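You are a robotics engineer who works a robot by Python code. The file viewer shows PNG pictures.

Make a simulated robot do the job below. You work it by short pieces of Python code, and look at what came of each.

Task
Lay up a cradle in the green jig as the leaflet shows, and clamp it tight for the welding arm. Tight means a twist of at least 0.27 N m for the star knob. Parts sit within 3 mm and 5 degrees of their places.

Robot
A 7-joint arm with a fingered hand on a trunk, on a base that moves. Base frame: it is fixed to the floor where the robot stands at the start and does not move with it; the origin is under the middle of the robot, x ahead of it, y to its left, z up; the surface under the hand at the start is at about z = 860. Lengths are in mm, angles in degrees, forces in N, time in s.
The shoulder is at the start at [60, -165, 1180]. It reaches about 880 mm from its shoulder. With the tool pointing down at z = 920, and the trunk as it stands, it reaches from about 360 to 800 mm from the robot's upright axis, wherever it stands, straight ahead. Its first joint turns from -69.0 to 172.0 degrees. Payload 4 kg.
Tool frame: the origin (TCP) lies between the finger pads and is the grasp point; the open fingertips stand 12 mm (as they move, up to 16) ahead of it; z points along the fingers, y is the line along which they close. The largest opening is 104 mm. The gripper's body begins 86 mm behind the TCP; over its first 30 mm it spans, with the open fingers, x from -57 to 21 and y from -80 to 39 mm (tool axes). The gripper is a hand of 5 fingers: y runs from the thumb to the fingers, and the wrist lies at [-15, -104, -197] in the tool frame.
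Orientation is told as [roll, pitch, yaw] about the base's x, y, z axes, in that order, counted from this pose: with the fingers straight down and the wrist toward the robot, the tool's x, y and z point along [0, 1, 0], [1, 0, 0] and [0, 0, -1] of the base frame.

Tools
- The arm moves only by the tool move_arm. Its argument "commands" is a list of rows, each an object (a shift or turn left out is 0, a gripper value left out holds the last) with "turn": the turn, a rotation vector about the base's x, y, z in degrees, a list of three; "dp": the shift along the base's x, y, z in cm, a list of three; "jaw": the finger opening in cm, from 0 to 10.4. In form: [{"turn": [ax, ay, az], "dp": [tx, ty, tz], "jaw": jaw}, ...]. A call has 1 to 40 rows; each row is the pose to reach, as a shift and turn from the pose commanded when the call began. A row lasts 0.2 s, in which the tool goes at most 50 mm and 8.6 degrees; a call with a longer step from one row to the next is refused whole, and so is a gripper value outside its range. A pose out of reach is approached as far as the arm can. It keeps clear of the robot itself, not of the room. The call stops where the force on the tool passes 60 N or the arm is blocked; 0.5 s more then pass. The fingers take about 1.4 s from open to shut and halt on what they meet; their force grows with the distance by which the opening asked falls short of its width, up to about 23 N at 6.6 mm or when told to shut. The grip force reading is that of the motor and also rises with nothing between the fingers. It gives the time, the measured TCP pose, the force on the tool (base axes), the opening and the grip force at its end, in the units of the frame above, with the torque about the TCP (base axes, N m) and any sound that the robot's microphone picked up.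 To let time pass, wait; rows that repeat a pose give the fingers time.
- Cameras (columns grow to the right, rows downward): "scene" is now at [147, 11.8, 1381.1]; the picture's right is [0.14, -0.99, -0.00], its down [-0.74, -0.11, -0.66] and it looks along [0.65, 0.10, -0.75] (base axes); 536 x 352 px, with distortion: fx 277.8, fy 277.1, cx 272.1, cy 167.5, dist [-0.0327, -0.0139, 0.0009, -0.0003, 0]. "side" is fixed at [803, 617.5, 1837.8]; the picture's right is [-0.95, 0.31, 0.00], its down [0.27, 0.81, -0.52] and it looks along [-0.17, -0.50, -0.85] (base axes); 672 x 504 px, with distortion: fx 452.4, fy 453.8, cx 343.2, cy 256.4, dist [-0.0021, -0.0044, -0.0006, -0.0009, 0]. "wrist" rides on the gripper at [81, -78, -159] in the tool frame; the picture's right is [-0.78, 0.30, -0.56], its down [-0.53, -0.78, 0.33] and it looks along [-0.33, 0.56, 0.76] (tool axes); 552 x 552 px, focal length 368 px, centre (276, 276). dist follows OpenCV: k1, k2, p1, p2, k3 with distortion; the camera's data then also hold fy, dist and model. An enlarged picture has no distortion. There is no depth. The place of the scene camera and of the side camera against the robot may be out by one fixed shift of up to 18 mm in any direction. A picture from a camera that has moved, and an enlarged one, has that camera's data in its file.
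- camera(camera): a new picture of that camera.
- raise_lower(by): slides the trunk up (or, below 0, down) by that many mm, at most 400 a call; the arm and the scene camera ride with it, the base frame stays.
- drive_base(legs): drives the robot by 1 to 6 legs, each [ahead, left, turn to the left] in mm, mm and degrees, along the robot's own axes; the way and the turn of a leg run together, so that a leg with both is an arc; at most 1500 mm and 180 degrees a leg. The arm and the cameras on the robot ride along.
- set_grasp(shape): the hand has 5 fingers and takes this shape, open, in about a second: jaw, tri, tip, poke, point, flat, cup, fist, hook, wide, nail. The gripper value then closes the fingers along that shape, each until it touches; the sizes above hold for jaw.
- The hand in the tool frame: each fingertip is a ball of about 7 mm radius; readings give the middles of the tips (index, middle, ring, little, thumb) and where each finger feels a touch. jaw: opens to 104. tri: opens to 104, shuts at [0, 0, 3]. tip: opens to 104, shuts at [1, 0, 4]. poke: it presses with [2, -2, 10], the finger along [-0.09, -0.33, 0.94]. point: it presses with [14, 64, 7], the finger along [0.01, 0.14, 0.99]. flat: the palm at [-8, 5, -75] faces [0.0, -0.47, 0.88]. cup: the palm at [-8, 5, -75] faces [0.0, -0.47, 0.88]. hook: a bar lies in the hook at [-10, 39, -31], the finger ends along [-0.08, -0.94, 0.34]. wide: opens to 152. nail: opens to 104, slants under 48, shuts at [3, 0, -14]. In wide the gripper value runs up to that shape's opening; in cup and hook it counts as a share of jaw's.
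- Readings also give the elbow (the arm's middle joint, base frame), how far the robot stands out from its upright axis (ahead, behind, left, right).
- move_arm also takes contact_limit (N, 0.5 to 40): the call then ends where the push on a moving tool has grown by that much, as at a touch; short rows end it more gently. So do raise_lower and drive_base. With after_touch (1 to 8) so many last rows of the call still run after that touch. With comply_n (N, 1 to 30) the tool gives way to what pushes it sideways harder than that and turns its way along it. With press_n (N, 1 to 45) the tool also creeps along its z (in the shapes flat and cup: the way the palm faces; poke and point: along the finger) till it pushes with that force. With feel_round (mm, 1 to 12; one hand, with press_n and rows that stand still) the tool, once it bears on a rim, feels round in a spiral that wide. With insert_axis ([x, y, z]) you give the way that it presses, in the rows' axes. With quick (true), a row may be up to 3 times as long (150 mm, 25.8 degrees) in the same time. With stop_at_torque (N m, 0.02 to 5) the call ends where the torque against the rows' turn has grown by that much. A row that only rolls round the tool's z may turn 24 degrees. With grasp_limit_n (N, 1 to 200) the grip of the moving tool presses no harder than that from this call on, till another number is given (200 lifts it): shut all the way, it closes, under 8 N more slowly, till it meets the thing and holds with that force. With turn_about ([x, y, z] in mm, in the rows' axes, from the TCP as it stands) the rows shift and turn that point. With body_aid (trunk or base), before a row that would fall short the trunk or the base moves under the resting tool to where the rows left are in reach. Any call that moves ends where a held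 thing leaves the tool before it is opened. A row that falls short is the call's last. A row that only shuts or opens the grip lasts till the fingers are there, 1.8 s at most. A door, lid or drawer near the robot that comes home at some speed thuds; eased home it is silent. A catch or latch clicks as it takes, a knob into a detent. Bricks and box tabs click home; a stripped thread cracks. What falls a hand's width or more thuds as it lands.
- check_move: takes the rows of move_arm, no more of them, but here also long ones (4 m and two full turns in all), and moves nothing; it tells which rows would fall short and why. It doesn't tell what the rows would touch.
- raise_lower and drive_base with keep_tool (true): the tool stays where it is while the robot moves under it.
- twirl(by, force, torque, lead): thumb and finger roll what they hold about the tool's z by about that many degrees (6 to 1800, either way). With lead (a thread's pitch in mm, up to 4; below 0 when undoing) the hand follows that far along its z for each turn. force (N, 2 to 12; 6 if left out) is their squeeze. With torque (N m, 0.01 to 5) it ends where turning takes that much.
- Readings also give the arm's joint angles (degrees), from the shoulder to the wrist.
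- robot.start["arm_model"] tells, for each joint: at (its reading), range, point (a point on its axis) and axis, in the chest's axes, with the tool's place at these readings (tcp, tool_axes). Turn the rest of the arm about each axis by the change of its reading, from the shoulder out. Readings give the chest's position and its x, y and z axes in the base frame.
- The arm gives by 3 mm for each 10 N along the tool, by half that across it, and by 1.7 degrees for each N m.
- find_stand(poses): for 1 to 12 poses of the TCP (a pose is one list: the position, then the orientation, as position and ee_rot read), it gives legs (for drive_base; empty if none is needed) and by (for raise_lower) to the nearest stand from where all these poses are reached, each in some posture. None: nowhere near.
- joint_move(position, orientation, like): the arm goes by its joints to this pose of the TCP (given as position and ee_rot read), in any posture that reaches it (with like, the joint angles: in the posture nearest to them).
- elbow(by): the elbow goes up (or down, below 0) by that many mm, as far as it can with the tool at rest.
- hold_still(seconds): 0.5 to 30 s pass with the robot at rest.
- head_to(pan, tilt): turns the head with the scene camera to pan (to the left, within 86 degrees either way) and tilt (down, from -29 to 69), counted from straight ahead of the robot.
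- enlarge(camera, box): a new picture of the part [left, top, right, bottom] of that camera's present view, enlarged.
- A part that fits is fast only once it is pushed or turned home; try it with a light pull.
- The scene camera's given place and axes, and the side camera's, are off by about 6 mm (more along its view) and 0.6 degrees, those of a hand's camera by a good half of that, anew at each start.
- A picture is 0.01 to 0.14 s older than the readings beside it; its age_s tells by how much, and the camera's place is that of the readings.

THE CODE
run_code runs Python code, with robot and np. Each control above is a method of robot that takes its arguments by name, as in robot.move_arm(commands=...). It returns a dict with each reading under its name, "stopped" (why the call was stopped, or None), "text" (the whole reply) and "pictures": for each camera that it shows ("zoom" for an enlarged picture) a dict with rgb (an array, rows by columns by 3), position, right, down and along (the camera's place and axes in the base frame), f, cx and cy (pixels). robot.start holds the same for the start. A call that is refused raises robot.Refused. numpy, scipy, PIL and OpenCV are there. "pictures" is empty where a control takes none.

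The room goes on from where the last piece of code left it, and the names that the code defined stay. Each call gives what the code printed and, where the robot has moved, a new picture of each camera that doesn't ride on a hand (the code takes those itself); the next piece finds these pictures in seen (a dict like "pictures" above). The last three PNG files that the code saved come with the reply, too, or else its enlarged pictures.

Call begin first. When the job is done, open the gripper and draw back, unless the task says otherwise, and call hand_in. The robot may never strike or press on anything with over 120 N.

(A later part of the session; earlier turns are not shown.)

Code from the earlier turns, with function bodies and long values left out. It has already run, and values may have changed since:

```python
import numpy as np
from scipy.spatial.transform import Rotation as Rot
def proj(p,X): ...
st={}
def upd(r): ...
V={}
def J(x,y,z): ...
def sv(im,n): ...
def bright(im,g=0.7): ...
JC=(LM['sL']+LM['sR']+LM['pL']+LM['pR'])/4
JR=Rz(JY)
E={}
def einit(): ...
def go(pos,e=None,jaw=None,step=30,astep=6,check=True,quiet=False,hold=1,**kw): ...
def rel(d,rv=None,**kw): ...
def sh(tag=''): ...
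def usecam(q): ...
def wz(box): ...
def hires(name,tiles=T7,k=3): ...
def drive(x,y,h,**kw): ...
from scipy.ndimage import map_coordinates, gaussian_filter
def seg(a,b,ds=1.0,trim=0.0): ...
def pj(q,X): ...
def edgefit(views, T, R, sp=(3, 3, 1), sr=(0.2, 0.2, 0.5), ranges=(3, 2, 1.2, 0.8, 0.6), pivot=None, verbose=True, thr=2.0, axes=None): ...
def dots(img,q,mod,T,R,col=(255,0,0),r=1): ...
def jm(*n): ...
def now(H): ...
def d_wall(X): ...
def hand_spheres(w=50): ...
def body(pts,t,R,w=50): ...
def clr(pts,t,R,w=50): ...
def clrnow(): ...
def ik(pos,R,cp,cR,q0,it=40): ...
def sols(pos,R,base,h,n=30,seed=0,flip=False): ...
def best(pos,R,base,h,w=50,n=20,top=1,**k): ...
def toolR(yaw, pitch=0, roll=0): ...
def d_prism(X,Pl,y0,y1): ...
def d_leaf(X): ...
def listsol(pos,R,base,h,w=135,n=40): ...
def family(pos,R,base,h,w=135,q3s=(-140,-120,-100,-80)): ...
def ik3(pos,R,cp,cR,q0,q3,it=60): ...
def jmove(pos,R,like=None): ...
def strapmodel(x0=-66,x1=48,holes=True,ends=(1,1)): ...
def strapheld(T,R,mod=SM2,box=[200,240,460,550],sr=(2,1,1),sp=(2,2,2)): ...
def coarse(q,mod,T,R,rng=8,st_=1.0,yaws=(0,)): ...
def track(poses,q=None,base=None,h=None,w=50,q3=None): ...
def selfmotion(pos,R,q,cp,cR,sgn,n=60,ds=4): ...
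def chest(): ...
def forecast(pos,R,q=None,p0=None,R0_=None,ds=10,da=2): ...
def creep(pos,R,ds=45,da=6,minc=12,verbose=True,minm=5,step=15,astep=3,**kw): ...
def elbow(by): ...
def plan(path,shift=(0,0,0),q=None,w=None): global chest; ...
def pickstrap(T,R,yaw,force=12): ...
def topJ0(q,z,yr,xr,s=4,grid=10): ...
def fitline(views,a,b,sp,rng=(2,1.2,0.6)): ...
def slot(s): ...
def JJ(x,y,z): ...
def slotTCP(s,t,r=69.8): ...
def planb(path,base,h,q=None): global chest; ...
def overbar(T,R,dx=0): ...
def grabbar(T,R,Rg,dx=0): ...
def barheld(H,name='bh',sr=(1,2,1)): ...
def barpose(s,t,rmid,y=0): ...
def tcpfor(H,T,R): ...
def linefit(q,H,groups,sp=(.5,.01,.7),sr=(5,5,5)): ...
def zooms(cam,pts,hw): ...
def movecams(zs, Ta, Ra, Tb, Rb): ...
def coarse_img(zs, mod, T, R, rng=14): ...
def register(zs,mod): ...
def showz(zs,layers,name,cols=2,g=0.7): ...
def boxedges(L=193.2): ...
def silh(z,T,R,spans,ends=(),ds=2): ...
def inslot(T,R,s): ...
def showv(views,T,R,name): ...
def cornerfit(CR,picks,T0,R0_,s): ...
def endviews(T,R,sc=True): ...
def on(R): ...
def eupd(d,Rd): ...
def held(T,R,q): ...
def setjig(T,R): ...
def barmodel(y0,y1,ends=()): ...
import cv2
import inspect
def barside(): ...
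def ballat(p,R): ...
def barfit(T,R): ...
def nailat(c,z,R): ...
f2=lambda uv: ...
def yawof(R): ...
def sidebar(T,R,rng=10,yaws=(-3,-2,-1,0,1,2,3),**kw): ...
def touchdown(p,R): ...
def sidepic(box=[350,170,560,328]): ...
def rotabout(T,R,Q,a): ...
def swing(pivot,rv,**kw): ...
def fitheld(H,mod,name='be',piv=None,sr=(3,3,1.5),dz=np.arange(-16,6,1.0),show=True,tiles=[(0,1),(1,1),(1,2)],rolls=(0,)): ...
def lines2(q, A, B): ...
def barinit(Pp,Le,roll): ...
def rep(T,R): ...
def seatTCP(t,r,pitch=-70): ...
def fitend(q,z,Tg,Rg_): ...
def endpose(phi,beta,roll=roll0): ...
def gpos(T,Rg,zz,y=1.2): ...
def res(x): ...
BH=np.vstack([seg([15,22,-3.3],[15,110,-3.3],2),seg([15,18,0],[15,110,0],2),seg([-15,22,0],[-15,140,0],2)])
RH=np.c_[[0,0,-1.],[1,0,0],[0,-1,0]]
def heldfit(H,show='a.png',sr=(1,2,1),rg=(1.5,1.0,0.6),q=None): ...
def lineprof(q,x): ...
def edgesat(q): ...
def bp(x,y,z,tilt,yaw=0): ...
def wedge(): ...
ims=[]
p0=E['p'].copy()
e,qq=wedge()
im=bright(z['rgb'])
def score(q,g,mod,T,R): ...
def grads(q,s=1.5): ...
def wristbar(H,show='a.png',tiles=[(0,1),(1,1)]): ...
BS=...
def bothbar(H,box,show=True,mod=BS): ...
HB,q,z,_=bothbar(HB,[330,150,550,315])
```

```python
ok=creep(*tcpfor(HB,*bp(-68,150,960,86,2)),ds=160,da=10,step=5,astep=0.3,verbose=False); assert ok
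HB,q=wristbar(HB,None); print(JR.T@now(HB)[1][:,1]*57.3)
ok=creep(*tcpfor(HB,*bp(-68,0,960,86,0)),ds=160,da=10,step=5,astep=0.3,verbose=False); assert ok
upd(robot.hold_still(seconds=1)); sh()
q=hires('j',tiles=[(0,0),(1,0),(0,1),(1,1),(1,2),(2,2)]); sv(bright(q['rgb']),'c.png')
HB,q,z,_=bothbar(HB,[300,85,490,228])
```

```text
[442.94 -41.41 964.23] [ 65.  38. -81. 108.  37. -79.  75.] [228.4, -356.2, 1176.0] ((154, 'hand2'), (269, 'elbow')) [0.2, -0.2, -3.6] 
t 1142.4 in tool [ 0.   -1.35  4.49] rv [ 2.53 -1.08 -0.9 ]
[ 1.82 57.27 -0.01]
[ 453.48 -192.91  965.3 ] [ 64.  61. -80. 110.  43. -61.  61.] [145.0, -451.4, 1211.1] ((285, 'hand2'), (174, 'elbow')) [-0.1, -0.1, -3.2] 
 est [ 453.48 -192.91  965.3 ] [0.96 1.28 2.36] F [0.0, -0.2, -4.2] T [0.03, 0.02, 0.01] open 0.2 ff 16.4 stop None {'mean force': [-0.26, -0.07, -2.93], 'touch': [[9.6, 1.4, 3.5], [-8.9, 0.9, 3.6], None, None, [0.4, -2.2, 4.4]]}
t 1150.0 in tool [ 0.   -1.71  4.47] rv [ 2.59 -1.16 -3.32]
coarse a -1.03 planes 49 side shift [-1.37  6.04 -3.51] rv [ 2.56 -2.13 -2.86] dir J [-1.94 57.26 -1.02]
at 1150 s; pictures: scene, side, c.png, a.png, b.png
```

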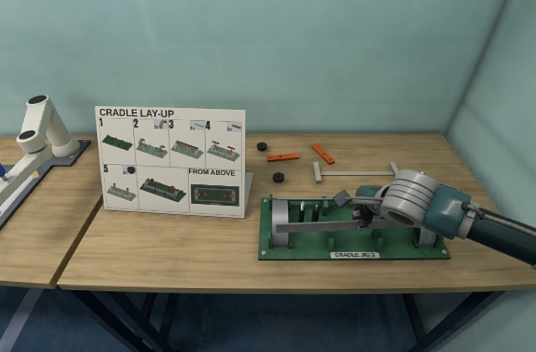

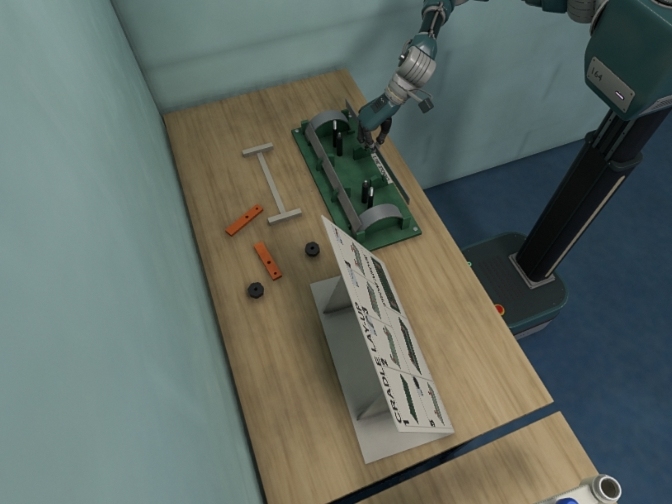

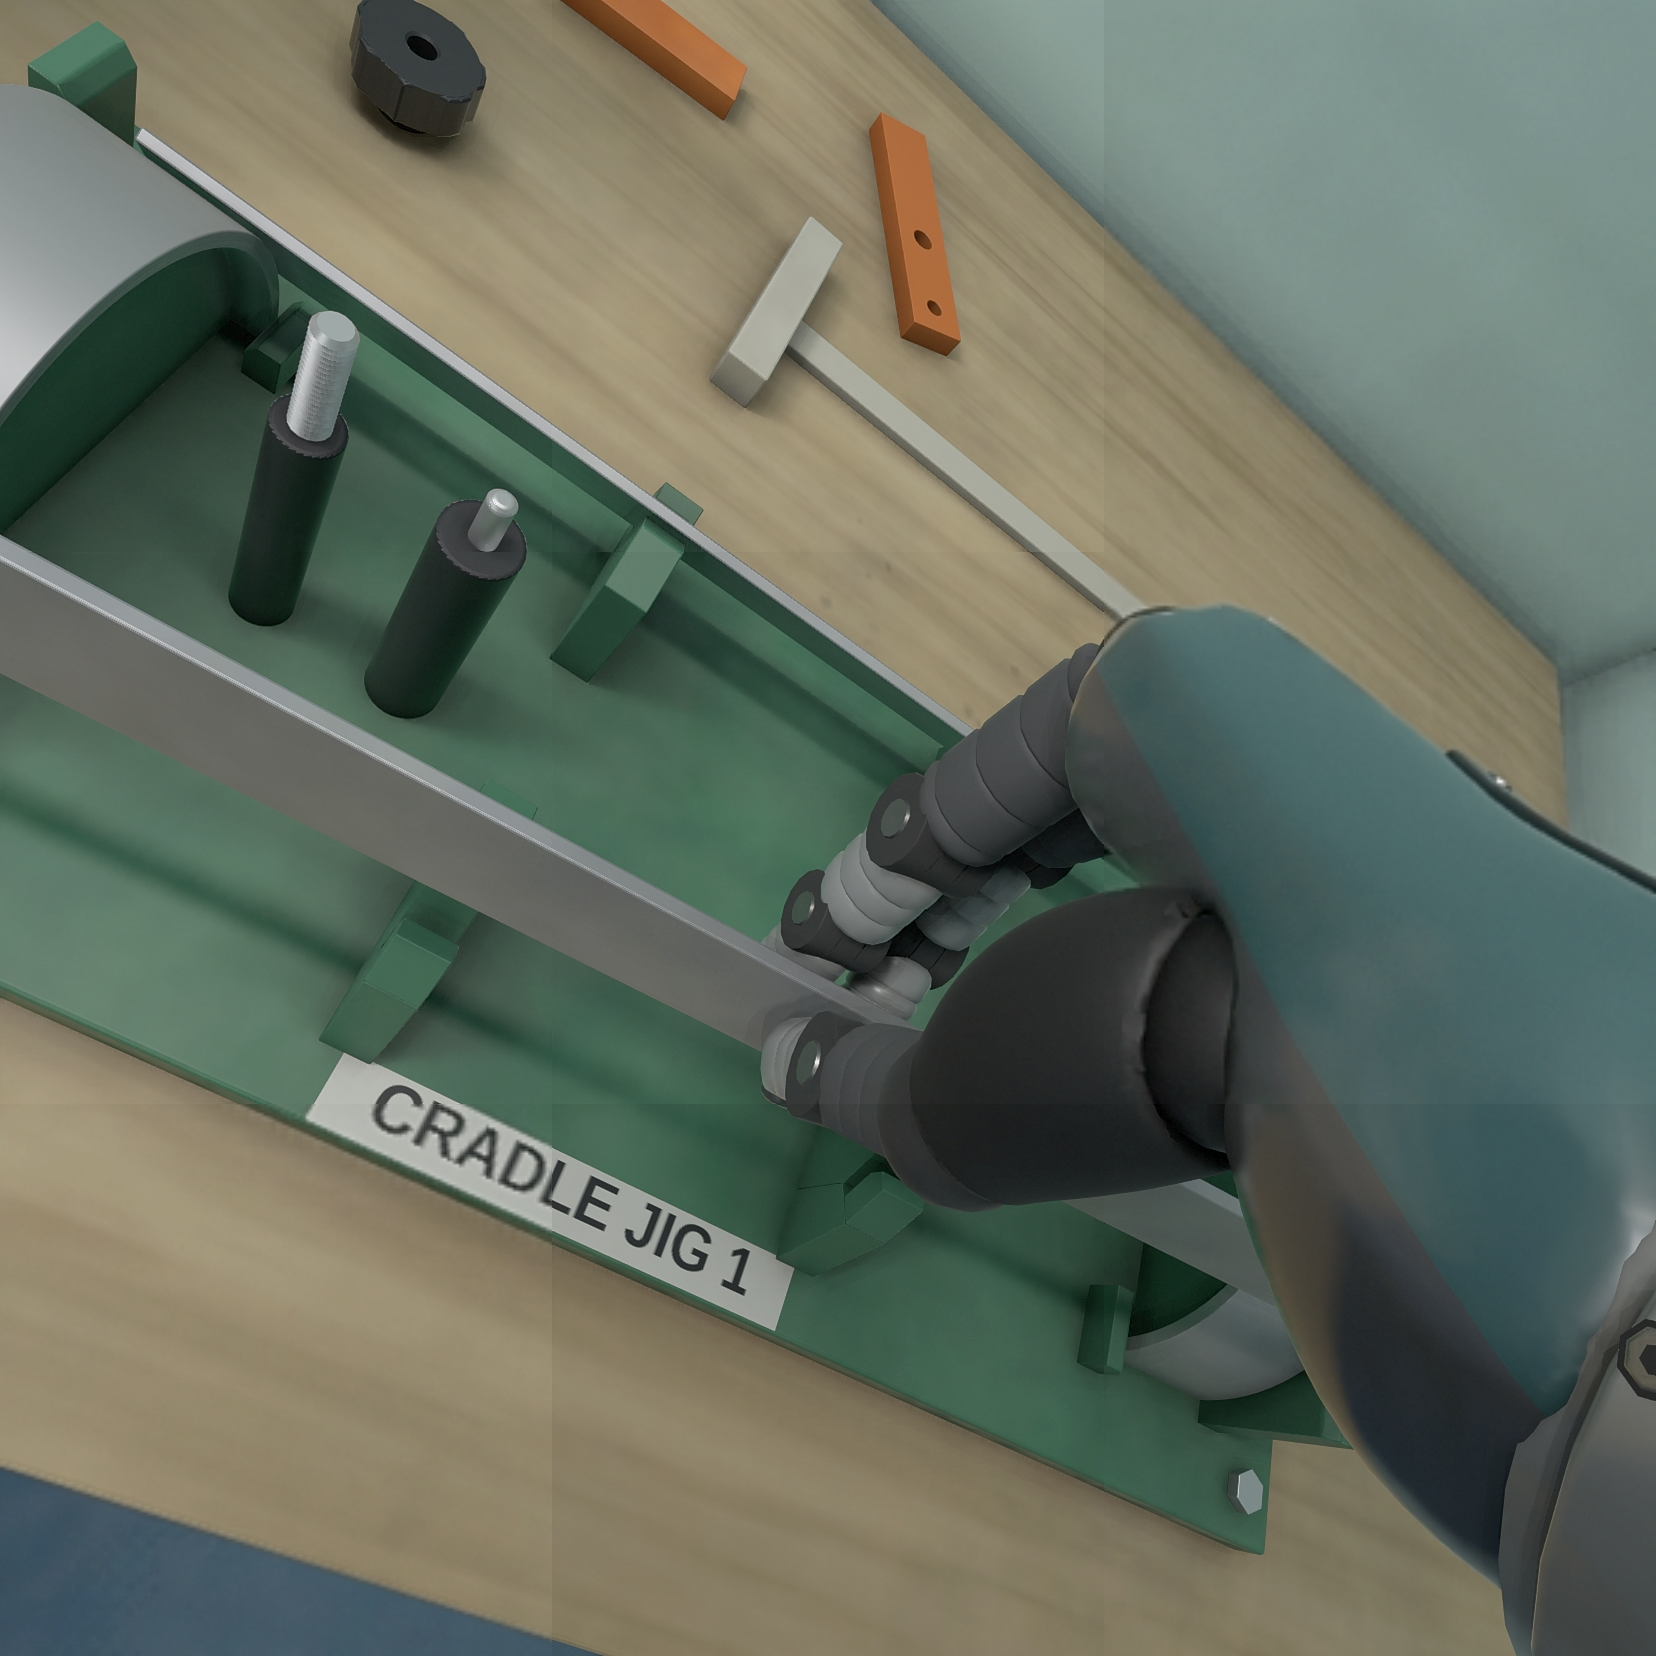

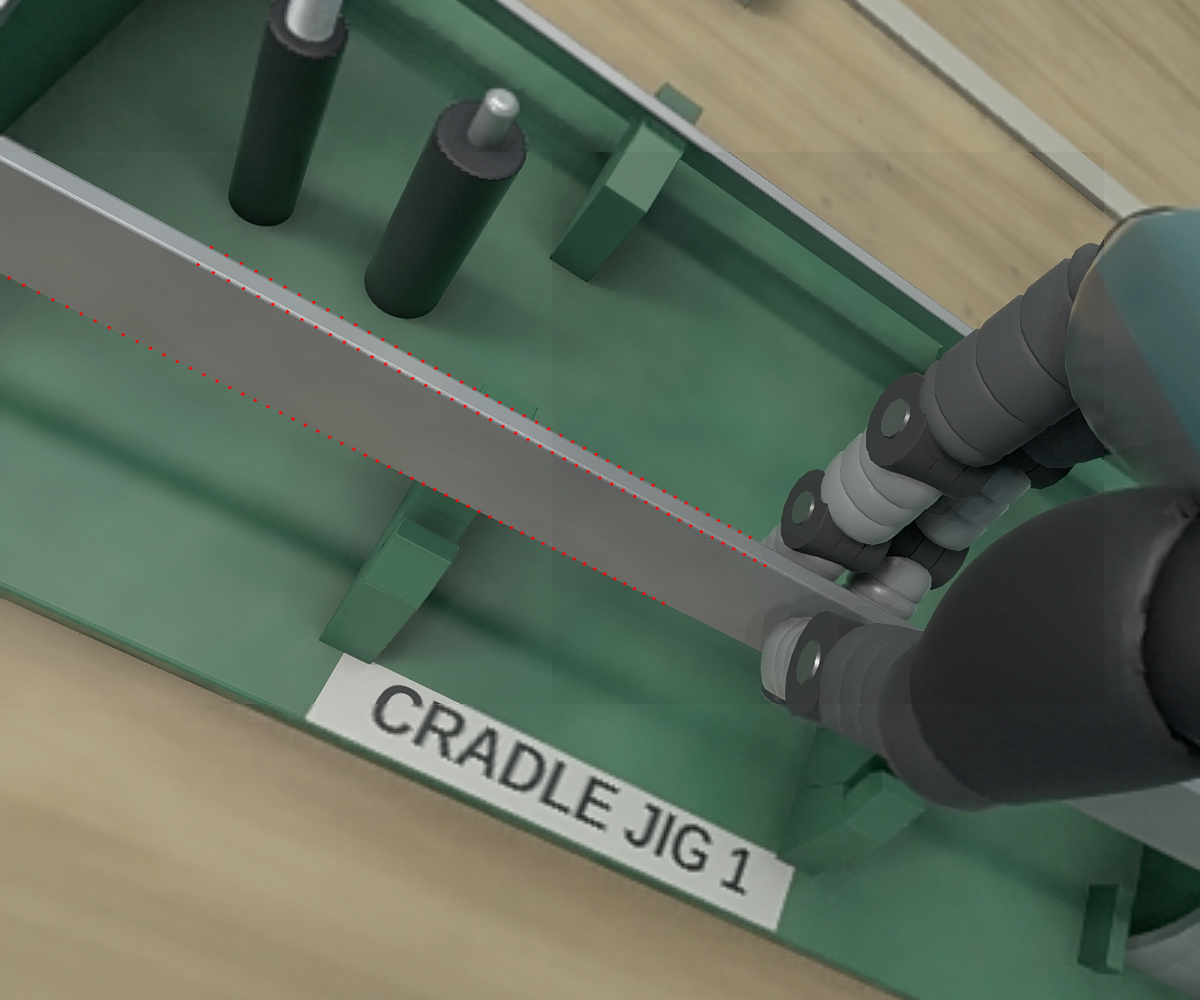

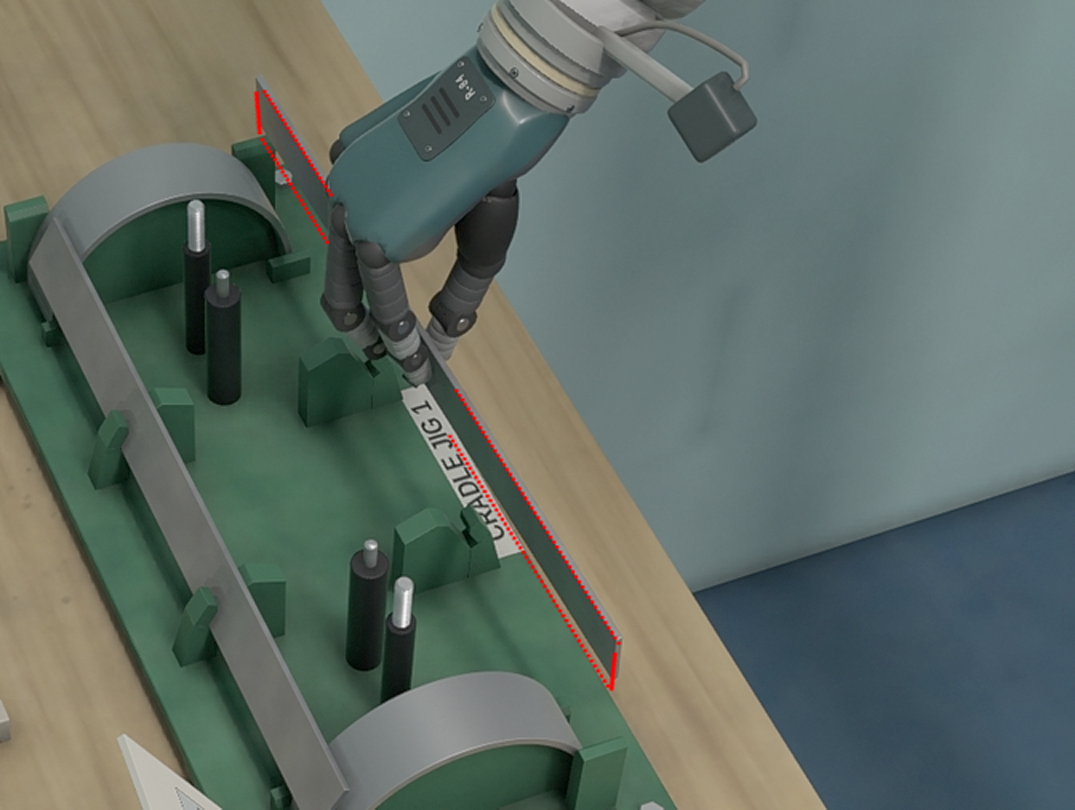

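```python
q=V['j']
def fitjig(q,names=('lab','sL','PL','bNR'),extra=None,sp=(2,2,1),rg=(3,2,1,0.6)):
    m=jm(*names) if extra is None else np.vstack([jm(*names),extra])
    Tj,Rj=edgefit([(q,m)],JC,JR,sp=sp,sr=(.1,.1,.3),ranges=rg,thr=1); print(Tj,yawof(Rj)); return Tj,Rj,m
Tj,Rj,m=fitjig(q); setjig(Tj,Rj)
im=bright(q['rgb']); dots(im,q,m,Tj,Rj); sv(cv2.resize(im,None,fx=.7,fy=.7,interpolation=cv2.INTER_AREA),'c.png')
HB=(np.array([0,-1.6,4.47]),Rot.from_rotvec([2.6,-1.15,-3.0],degrees=True).as_matrix()@RH)
ok=creep(*tcpfor(HB,*bp(-66,0,952,60,0)),ds=160,da=30,step=3,astep=0.9,verbose=False); assert ok
upd(robot.hold_still(seconds=1)); sh()
HB,q=wristbar(HB); print(JR.T@now(HB)[1][:,1]*57.3); inslot(*now(HB),-1)
z=sidepic([300,85,490,228]); im=bright(z['rgb']); dots(im,z,BS,*now(HB),r=0.5); dots(im,z,jm('sL','sR','lab','bNR','PL','PR'),JC,JR,(0,255,255),r=.5); sv(cv2.resize(im,None,fx=2,fy=2,interpolation=cv2.INTER_CUBIC),'b.png')
```

```text
fit dx [-0.7, -1.31, 0.86, -0.03, 0.0, 0.04] n 249 / 250 med|e| 0.081 sd [1.14, 0.43, 0.15, 0.03, 0.07, 0.02]
[ 517.82 -189.68    1.67] 3.378215100087991
[ 455.35 -192.18  957.03] [ 70.  49. -79.  88.  70. -79.  43.] [201.7, -405.2, 1212.3] ((262, 'cam'), (218, 'elbow')) [0.6, -0.6, -3.1] 
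 est [ 455.35 -192.18  957.03] [-0.34 27.4   0.34] F [-0.4, -0.7, -3.8] T [-0.02, 0.01, 0.01] open 0.2 ff 15.5 stop None {'mean force': [0.13, -0.02, -3.11], 'touch': [[8.6, 1.0, 3.3], [-8.7, 1.7, 2.6], None, None, [-1.2, -2.2, 3.0]]}
t 1157.4 in tool [ 0.   -2.04  4.3 ] rv [ 5.81 -1.11 -4.39]
[-1.47 57.27  1.02]
(r,t,y): [(103.2, -34.4, 193.5), (99.1, -34.2, 60.4), (97.2, -34.1, 0.4), (95.3, -34.0, -59.6), (91.2, -33.7, -192.7)] tilt 56.8
at 1157 s; pictures: scene, side, c.png, a.png, b.png
```

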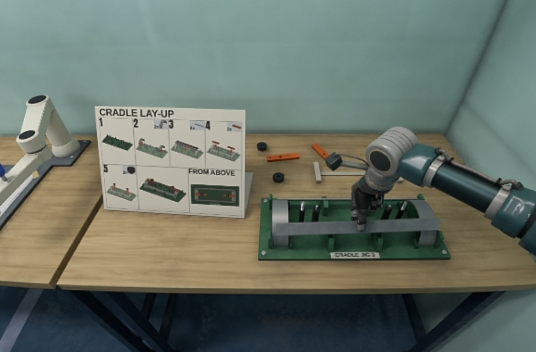

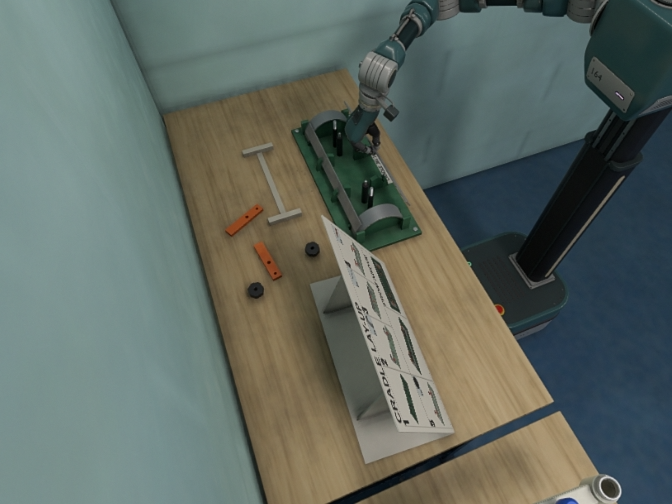

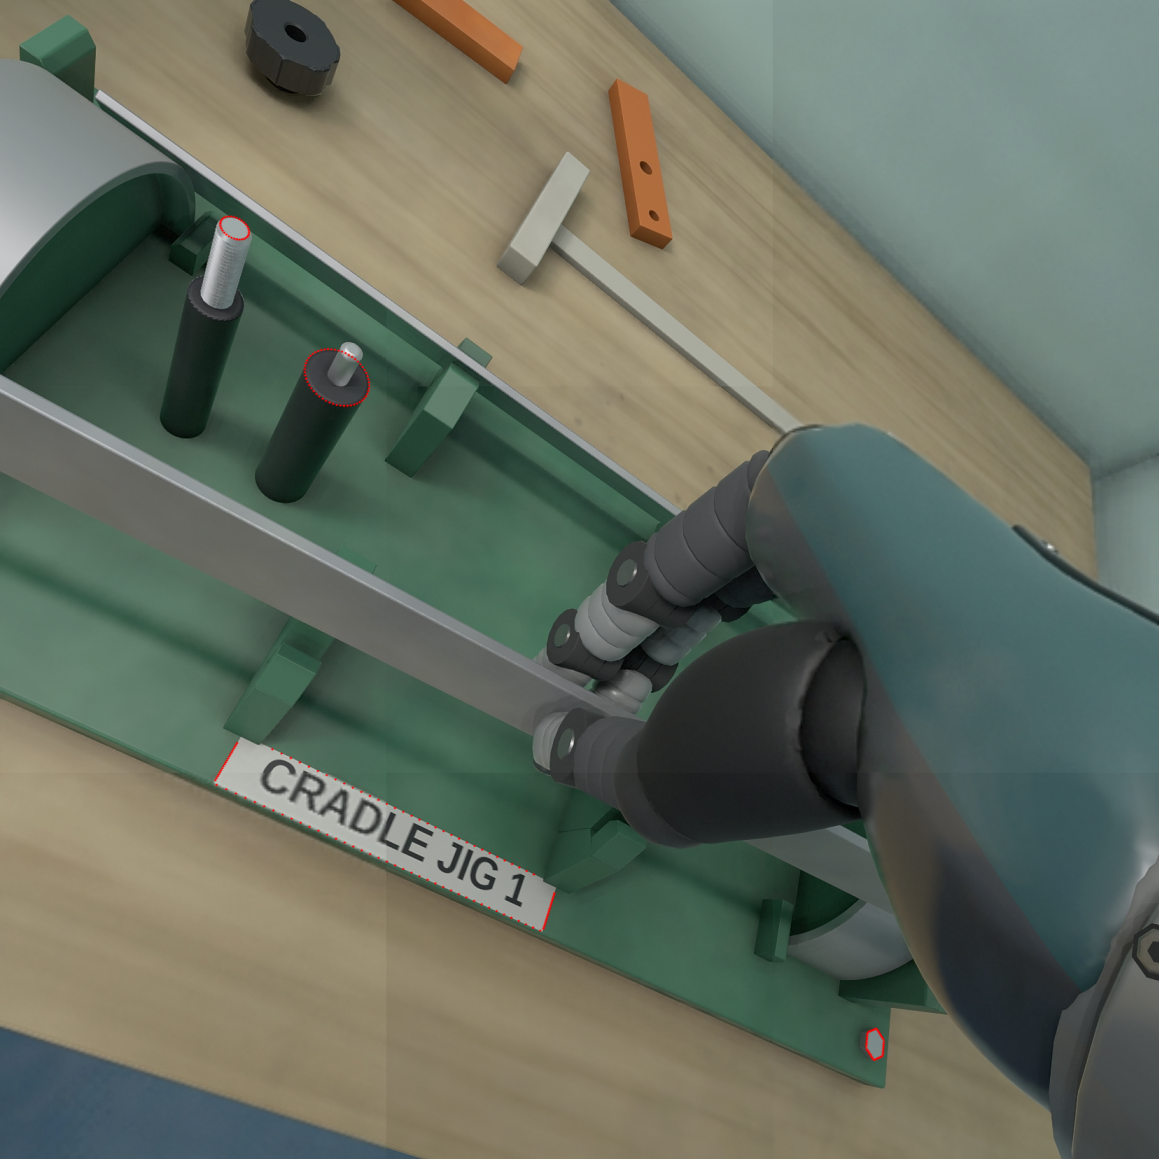

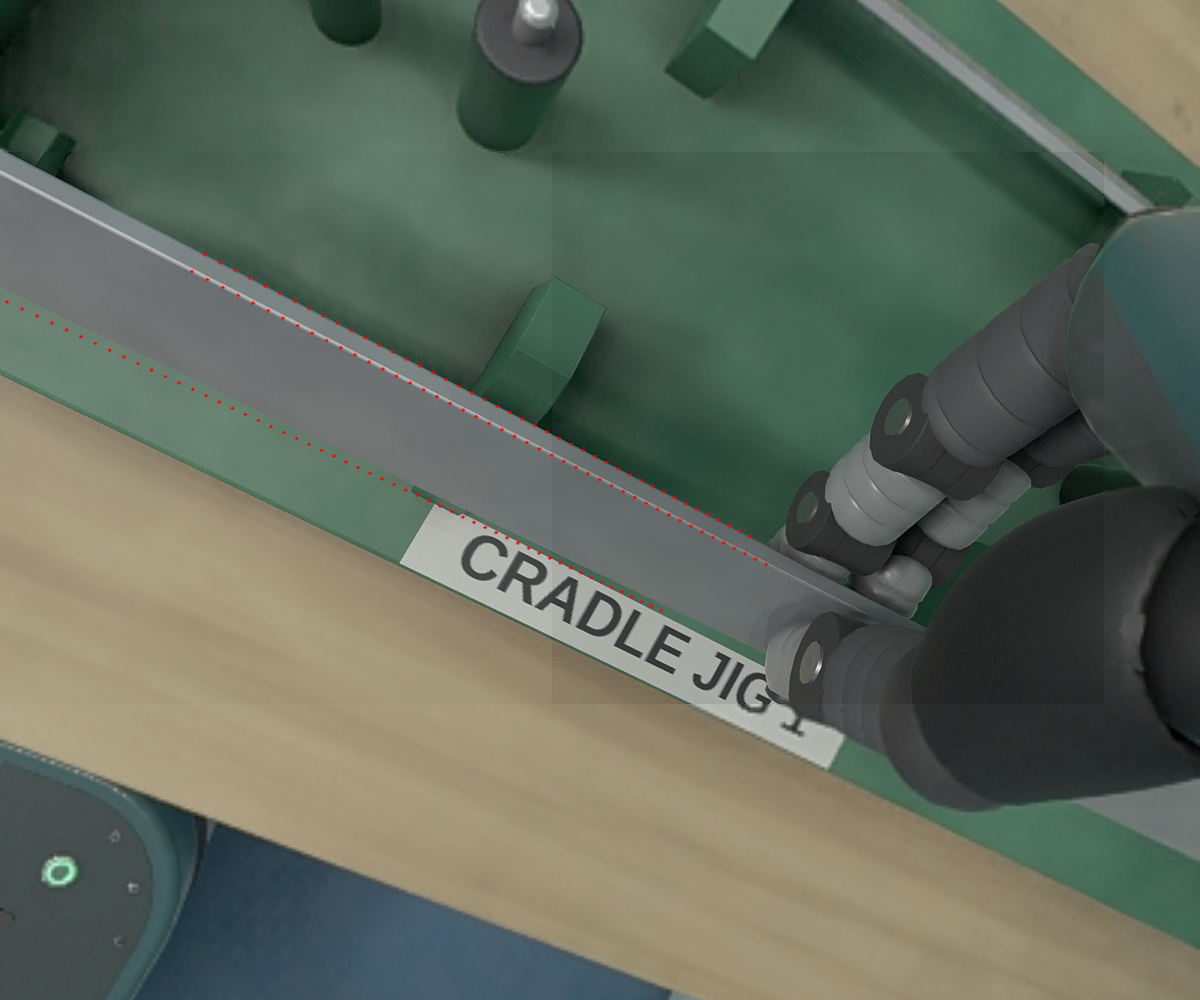

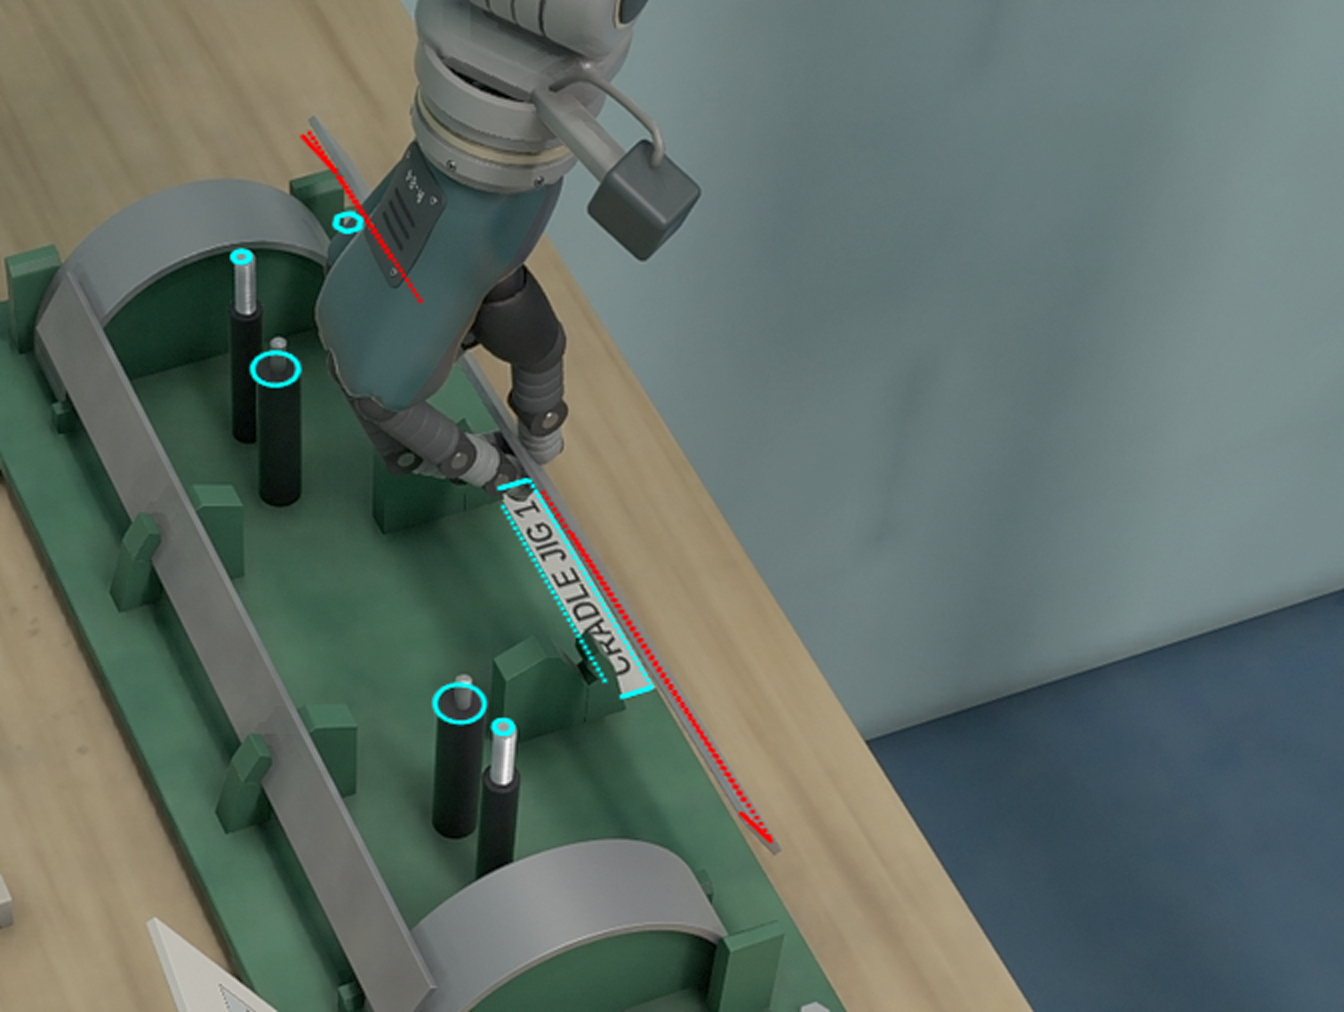

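```python
upd(robot.head_to(pan=-15,tilt=45))
def scz(box):
    z=robot.enlarge(camera='scene',box=box)['pictures']['zoom']; return dict(z)
sc=robot.camera(camera='scene')['pictures']['scene']
c=proj(sc,np.array([J(-66,193,930),J(-66,-193,930)])); print(c)
def scpair():
    return [scz([c[i][0]-50+d,c[i][1]-33,c[i][0]+50+d,c[i][1]+33]) for i,d in ((0,25),(1,-25))]
zl,zr=scpair(); ims=[]
for z in (zl,zr):
    im=bright(z['rgb']); dots(im,z,boxedges(),*now(HB),r=0.5); dots(im,z,jm('sL','sR','lab','bNR','bNL','PL','PR'),JC,JR,(0,255,255),r=.5); ims.append(cv2.resize(im,None,fx=2,fy=2,interpolation=cv2.INTER_CUBIC))
sv(ims[0],'a.png'); sv(ims[1],'b.png')
```

```text
[[225.42 219.21]
 [369.23 188.27]]
at 1159 s; pictures: scene, side, a.png, b.png
```

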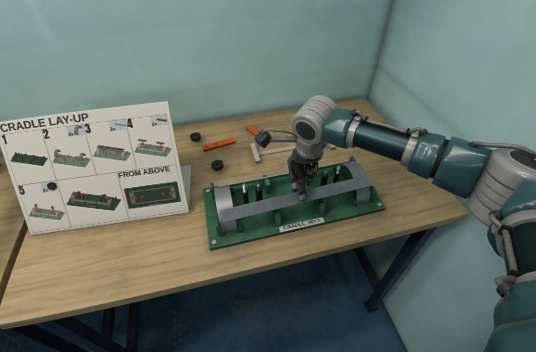

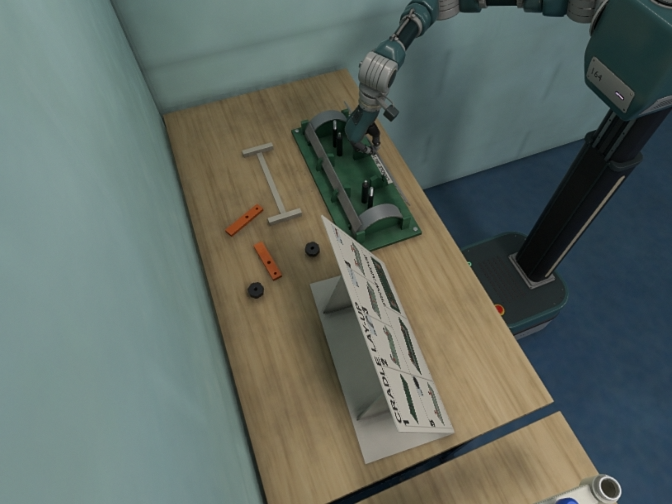

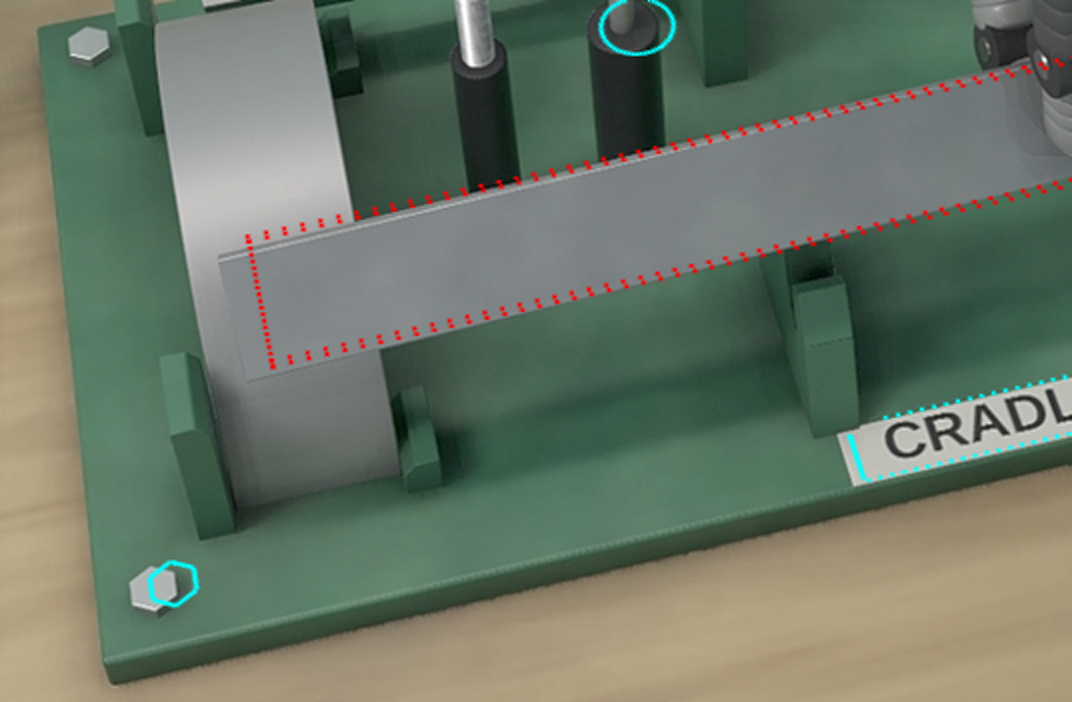

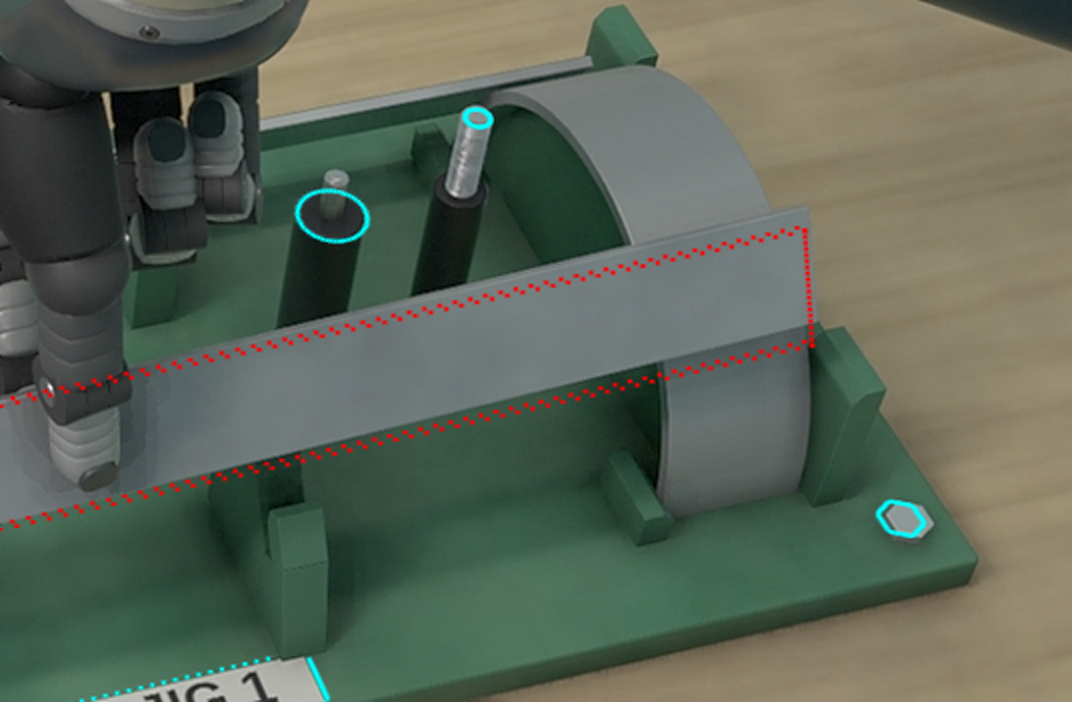

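```python
def moved(z,T,R):
    A=JR@R.T; z=dict(z); z['position']=JC+A@(np.asarray(z['position'])-T)
    for k in ('right','down','along'): z[k]=A@np.asarray(z[k])
    return z
def regcam(zs,mod,T0=None,rg=(6,4,2.5,1.5,1),sp=(6,6,6)):
    T,R=edgefit([(z,mod) for z in zs],JC if T0 is None else T0[0],JR if T0 is None else T0[1],sp=sp,sr=(.4,.4,.4),ranges=rg,thr=1)
    return (T,R)
MSC=jm('sL','sR','lab','bNR','bNL','bFL','PL','PR'); MSD=jm('sL','sR','lab','bNL','PL','PR')
def scpair():
    return [scz([c[i][0]-55+d,c[i][1]-40,c[i][0]+55+d,c[i][1]+32]) for i,d in ((0,30),(1,-28))]
zl,zr=scpair(); zd=sidepic([310,95,470,240])
RSC=regcam([zl,zr],MSC,(JC+np.array(zl['along'])*-10,JR),sp=(8,8,8)); RSD=regcam([zd],MSD,rg=(3,2,1.5,1),sp=(3,3,3))
BSC=np.vstack([seg([15,y0,-3.3],[15,y1,-3.3],2) for y0,y1 in ((25,165),(-165,-25))]+[seg([-15,y0,0],[-15,y1,0],2) for y0,y1 in ((25,165),(-165,-25))]+[seg([-14,e*193.2,0],[14,e*193.2,0],.6) for e in (1,-1)])
BSD=np.vstack([seg([15,y0,-3.3],[15,y1,-3.3],3) for y0,y1 in ((20,190),(-190,-165))]+[seg([15,e*193.2,-3.3],[15,e*193.2,0],.5) for e in (-1,)])
def allbar(T,R,zl,zr,zd,q=None,rg=(3,2,1.2,.8),show=True):
    vs=[(moved(zl,*RSC),BSC),(moved(zr,*RSC),BSC),(moved(zd,*RSD),BSD)]+([(q,BH)] if q is not None else [])
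    T,R=edgefit(vs,T,R,sp=(2,2,2),sr=(1,1.5,1),ranges=rg,thr=.7); inslot(T,R,-1)
    if show:
        ims=[]
        for z,m in vs[:3]:
            im=bright(z['rgb']); dots(im,z,m,T,R,r=0.5); dots(im,z,MSC,JC,JR,(0,255,255),r=.4); ims.append(cv2.resize(im,None,fx=1.5,fy=1.5,interpolation=cv2.INTER_CUBIC))
        sv(np.hstack(ims[:2]),'a.png'); sv(cv2.resize(ims[2],None,fx=1.3,fy=1.3),'b.png')
    return T,R
T,R=now(HB); R=Rot.from_rotvec(-1.0*R[:,2],degrees=True).as_matrix()@R
T,R=allbar(T,R,zl,zr,zd,None)
H=(E['R'].T@(T-E['p']),E['R'].T@R); print(H[0],Rot.from_matrix(H[1]@RH.T).as_rotvec(degrees=True))
```

```text
fit dx [-2.37, -5.28, 0.32, -0.48, 0.24, -0.34] n 408 / 870 med|e| 0.105 sd [0.73, 0.44, 0.1, 0.03, 0.05, 0.02]
fit dx [-0.36, -2.12, 0.95, -0.21, -0.02, -0.1] n 334 / 339 med|e| 0.109 sd [0.48, 0.71, 0.29, 0.03, 0.03, 0.02]
fit dx [0.9, 2.21, -0.0, -1.18, -3.52, 2.64] n 455 / 814 med|e| 0.059 sd [0.04, 0.05, 0.07, 0.03, 0.21, 0.02]
(r,t,y): [(99.2, -29.9, 195.7), (97.8, -33.5, 62.6), (97.2, -35.1, 2.6), (96.6, -36.7, -57.4), (95.3, -40.3, -190.5)] tilt 60.3
[ 2.21 -2.12  3.4 ] [ 2.23 -2.68 -3.3 ]
at 1159 s; pictures: a.png, b.png
```

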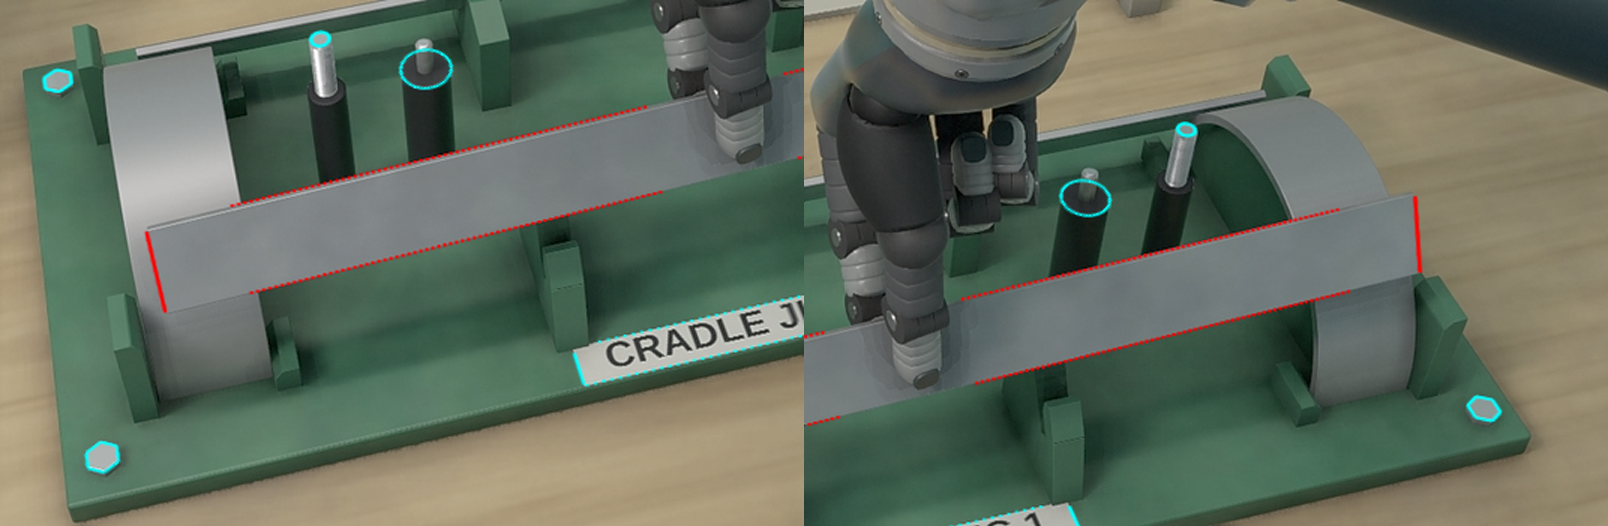

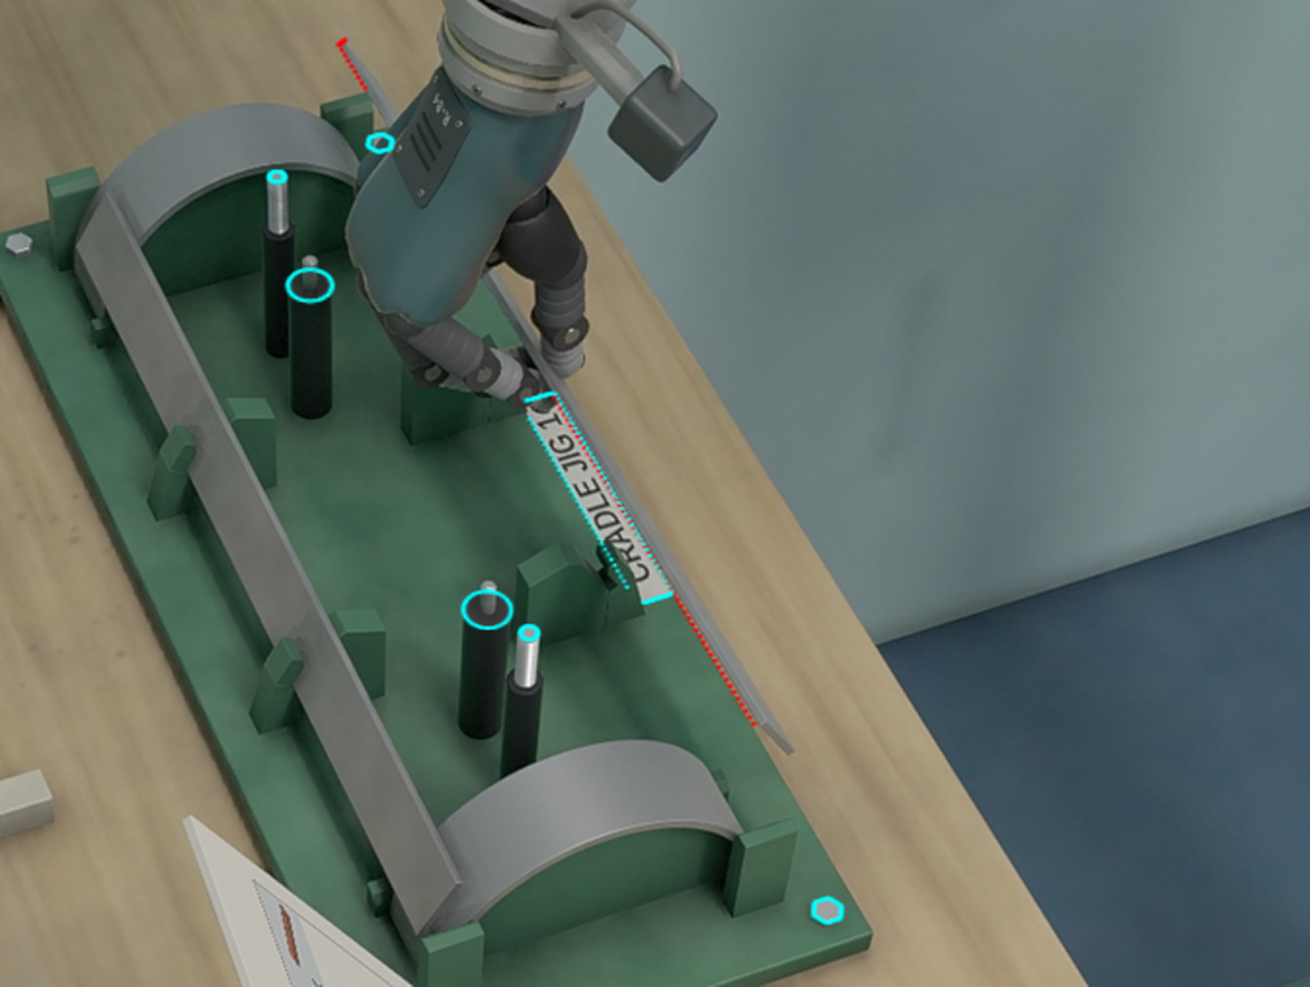

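```python
HB=H
def look(H,rg=(3,2,1.2,.8)):
    zl,zr=scpair(); zd=sidepic([310,95,470,240])
    H,q=wristbar((np.array([H[0][0],H[0][1],H[0][2]]),H[1]),None) if False else (H,None)
    T,R=now(H); T,R=allbar(T,R,zl,zr,zd,None,rg=rg)
    H=(E['R'].T@(T-E['p']),E['R'].T@R); print(H[0],Rot.from_matrix(H[1]@RH.T).as_rotvec(degrees=True)); return H
go(*tcpfor(HB,*barpose(-1,-26,80)),step=1.5,astep=0.2,contact_limit=3,hold=4); assert not st['stopped']
HB=look(HB,rg=(5,3,2,1.2,.8))
```

```text
est [ 465.48 -194.51  940.35] [ 0.47 29.32 -0.58] F [-0.4, 0.0, -3.4] T [0.0, 0.0, 0.01] open 0.2 ff 16.2 stop None {'mean force': [0.03, 0.2, -3.03], 'touch': [[8.8, 0.9, 3.4], [-8.2, 1.1, 3.4], None, None, [-0.2, -2.5, 3.0]]}
fit dx [0.37, -0.05, 0.39, 1.48, -0.95, -2.26] n 456 / 814 med|e| 0.075 sd [0.04, 0.05, 0.07, 0.02, 0.23, 0.01]
(r,t,y): [(85.3, -33.6, 192.8), (82.0, -28.8, 59.7), (80.5, -26.6, -0.2), (79.0, -24.4, -60.2), (75.7, -19.5, -193.3)] tilt 59.5
[ 2.16 -2.49  3.01] [ 1.37 -0.36 -4.75]
at 1163 s; pictures: scene, side, a.png, b.png
```

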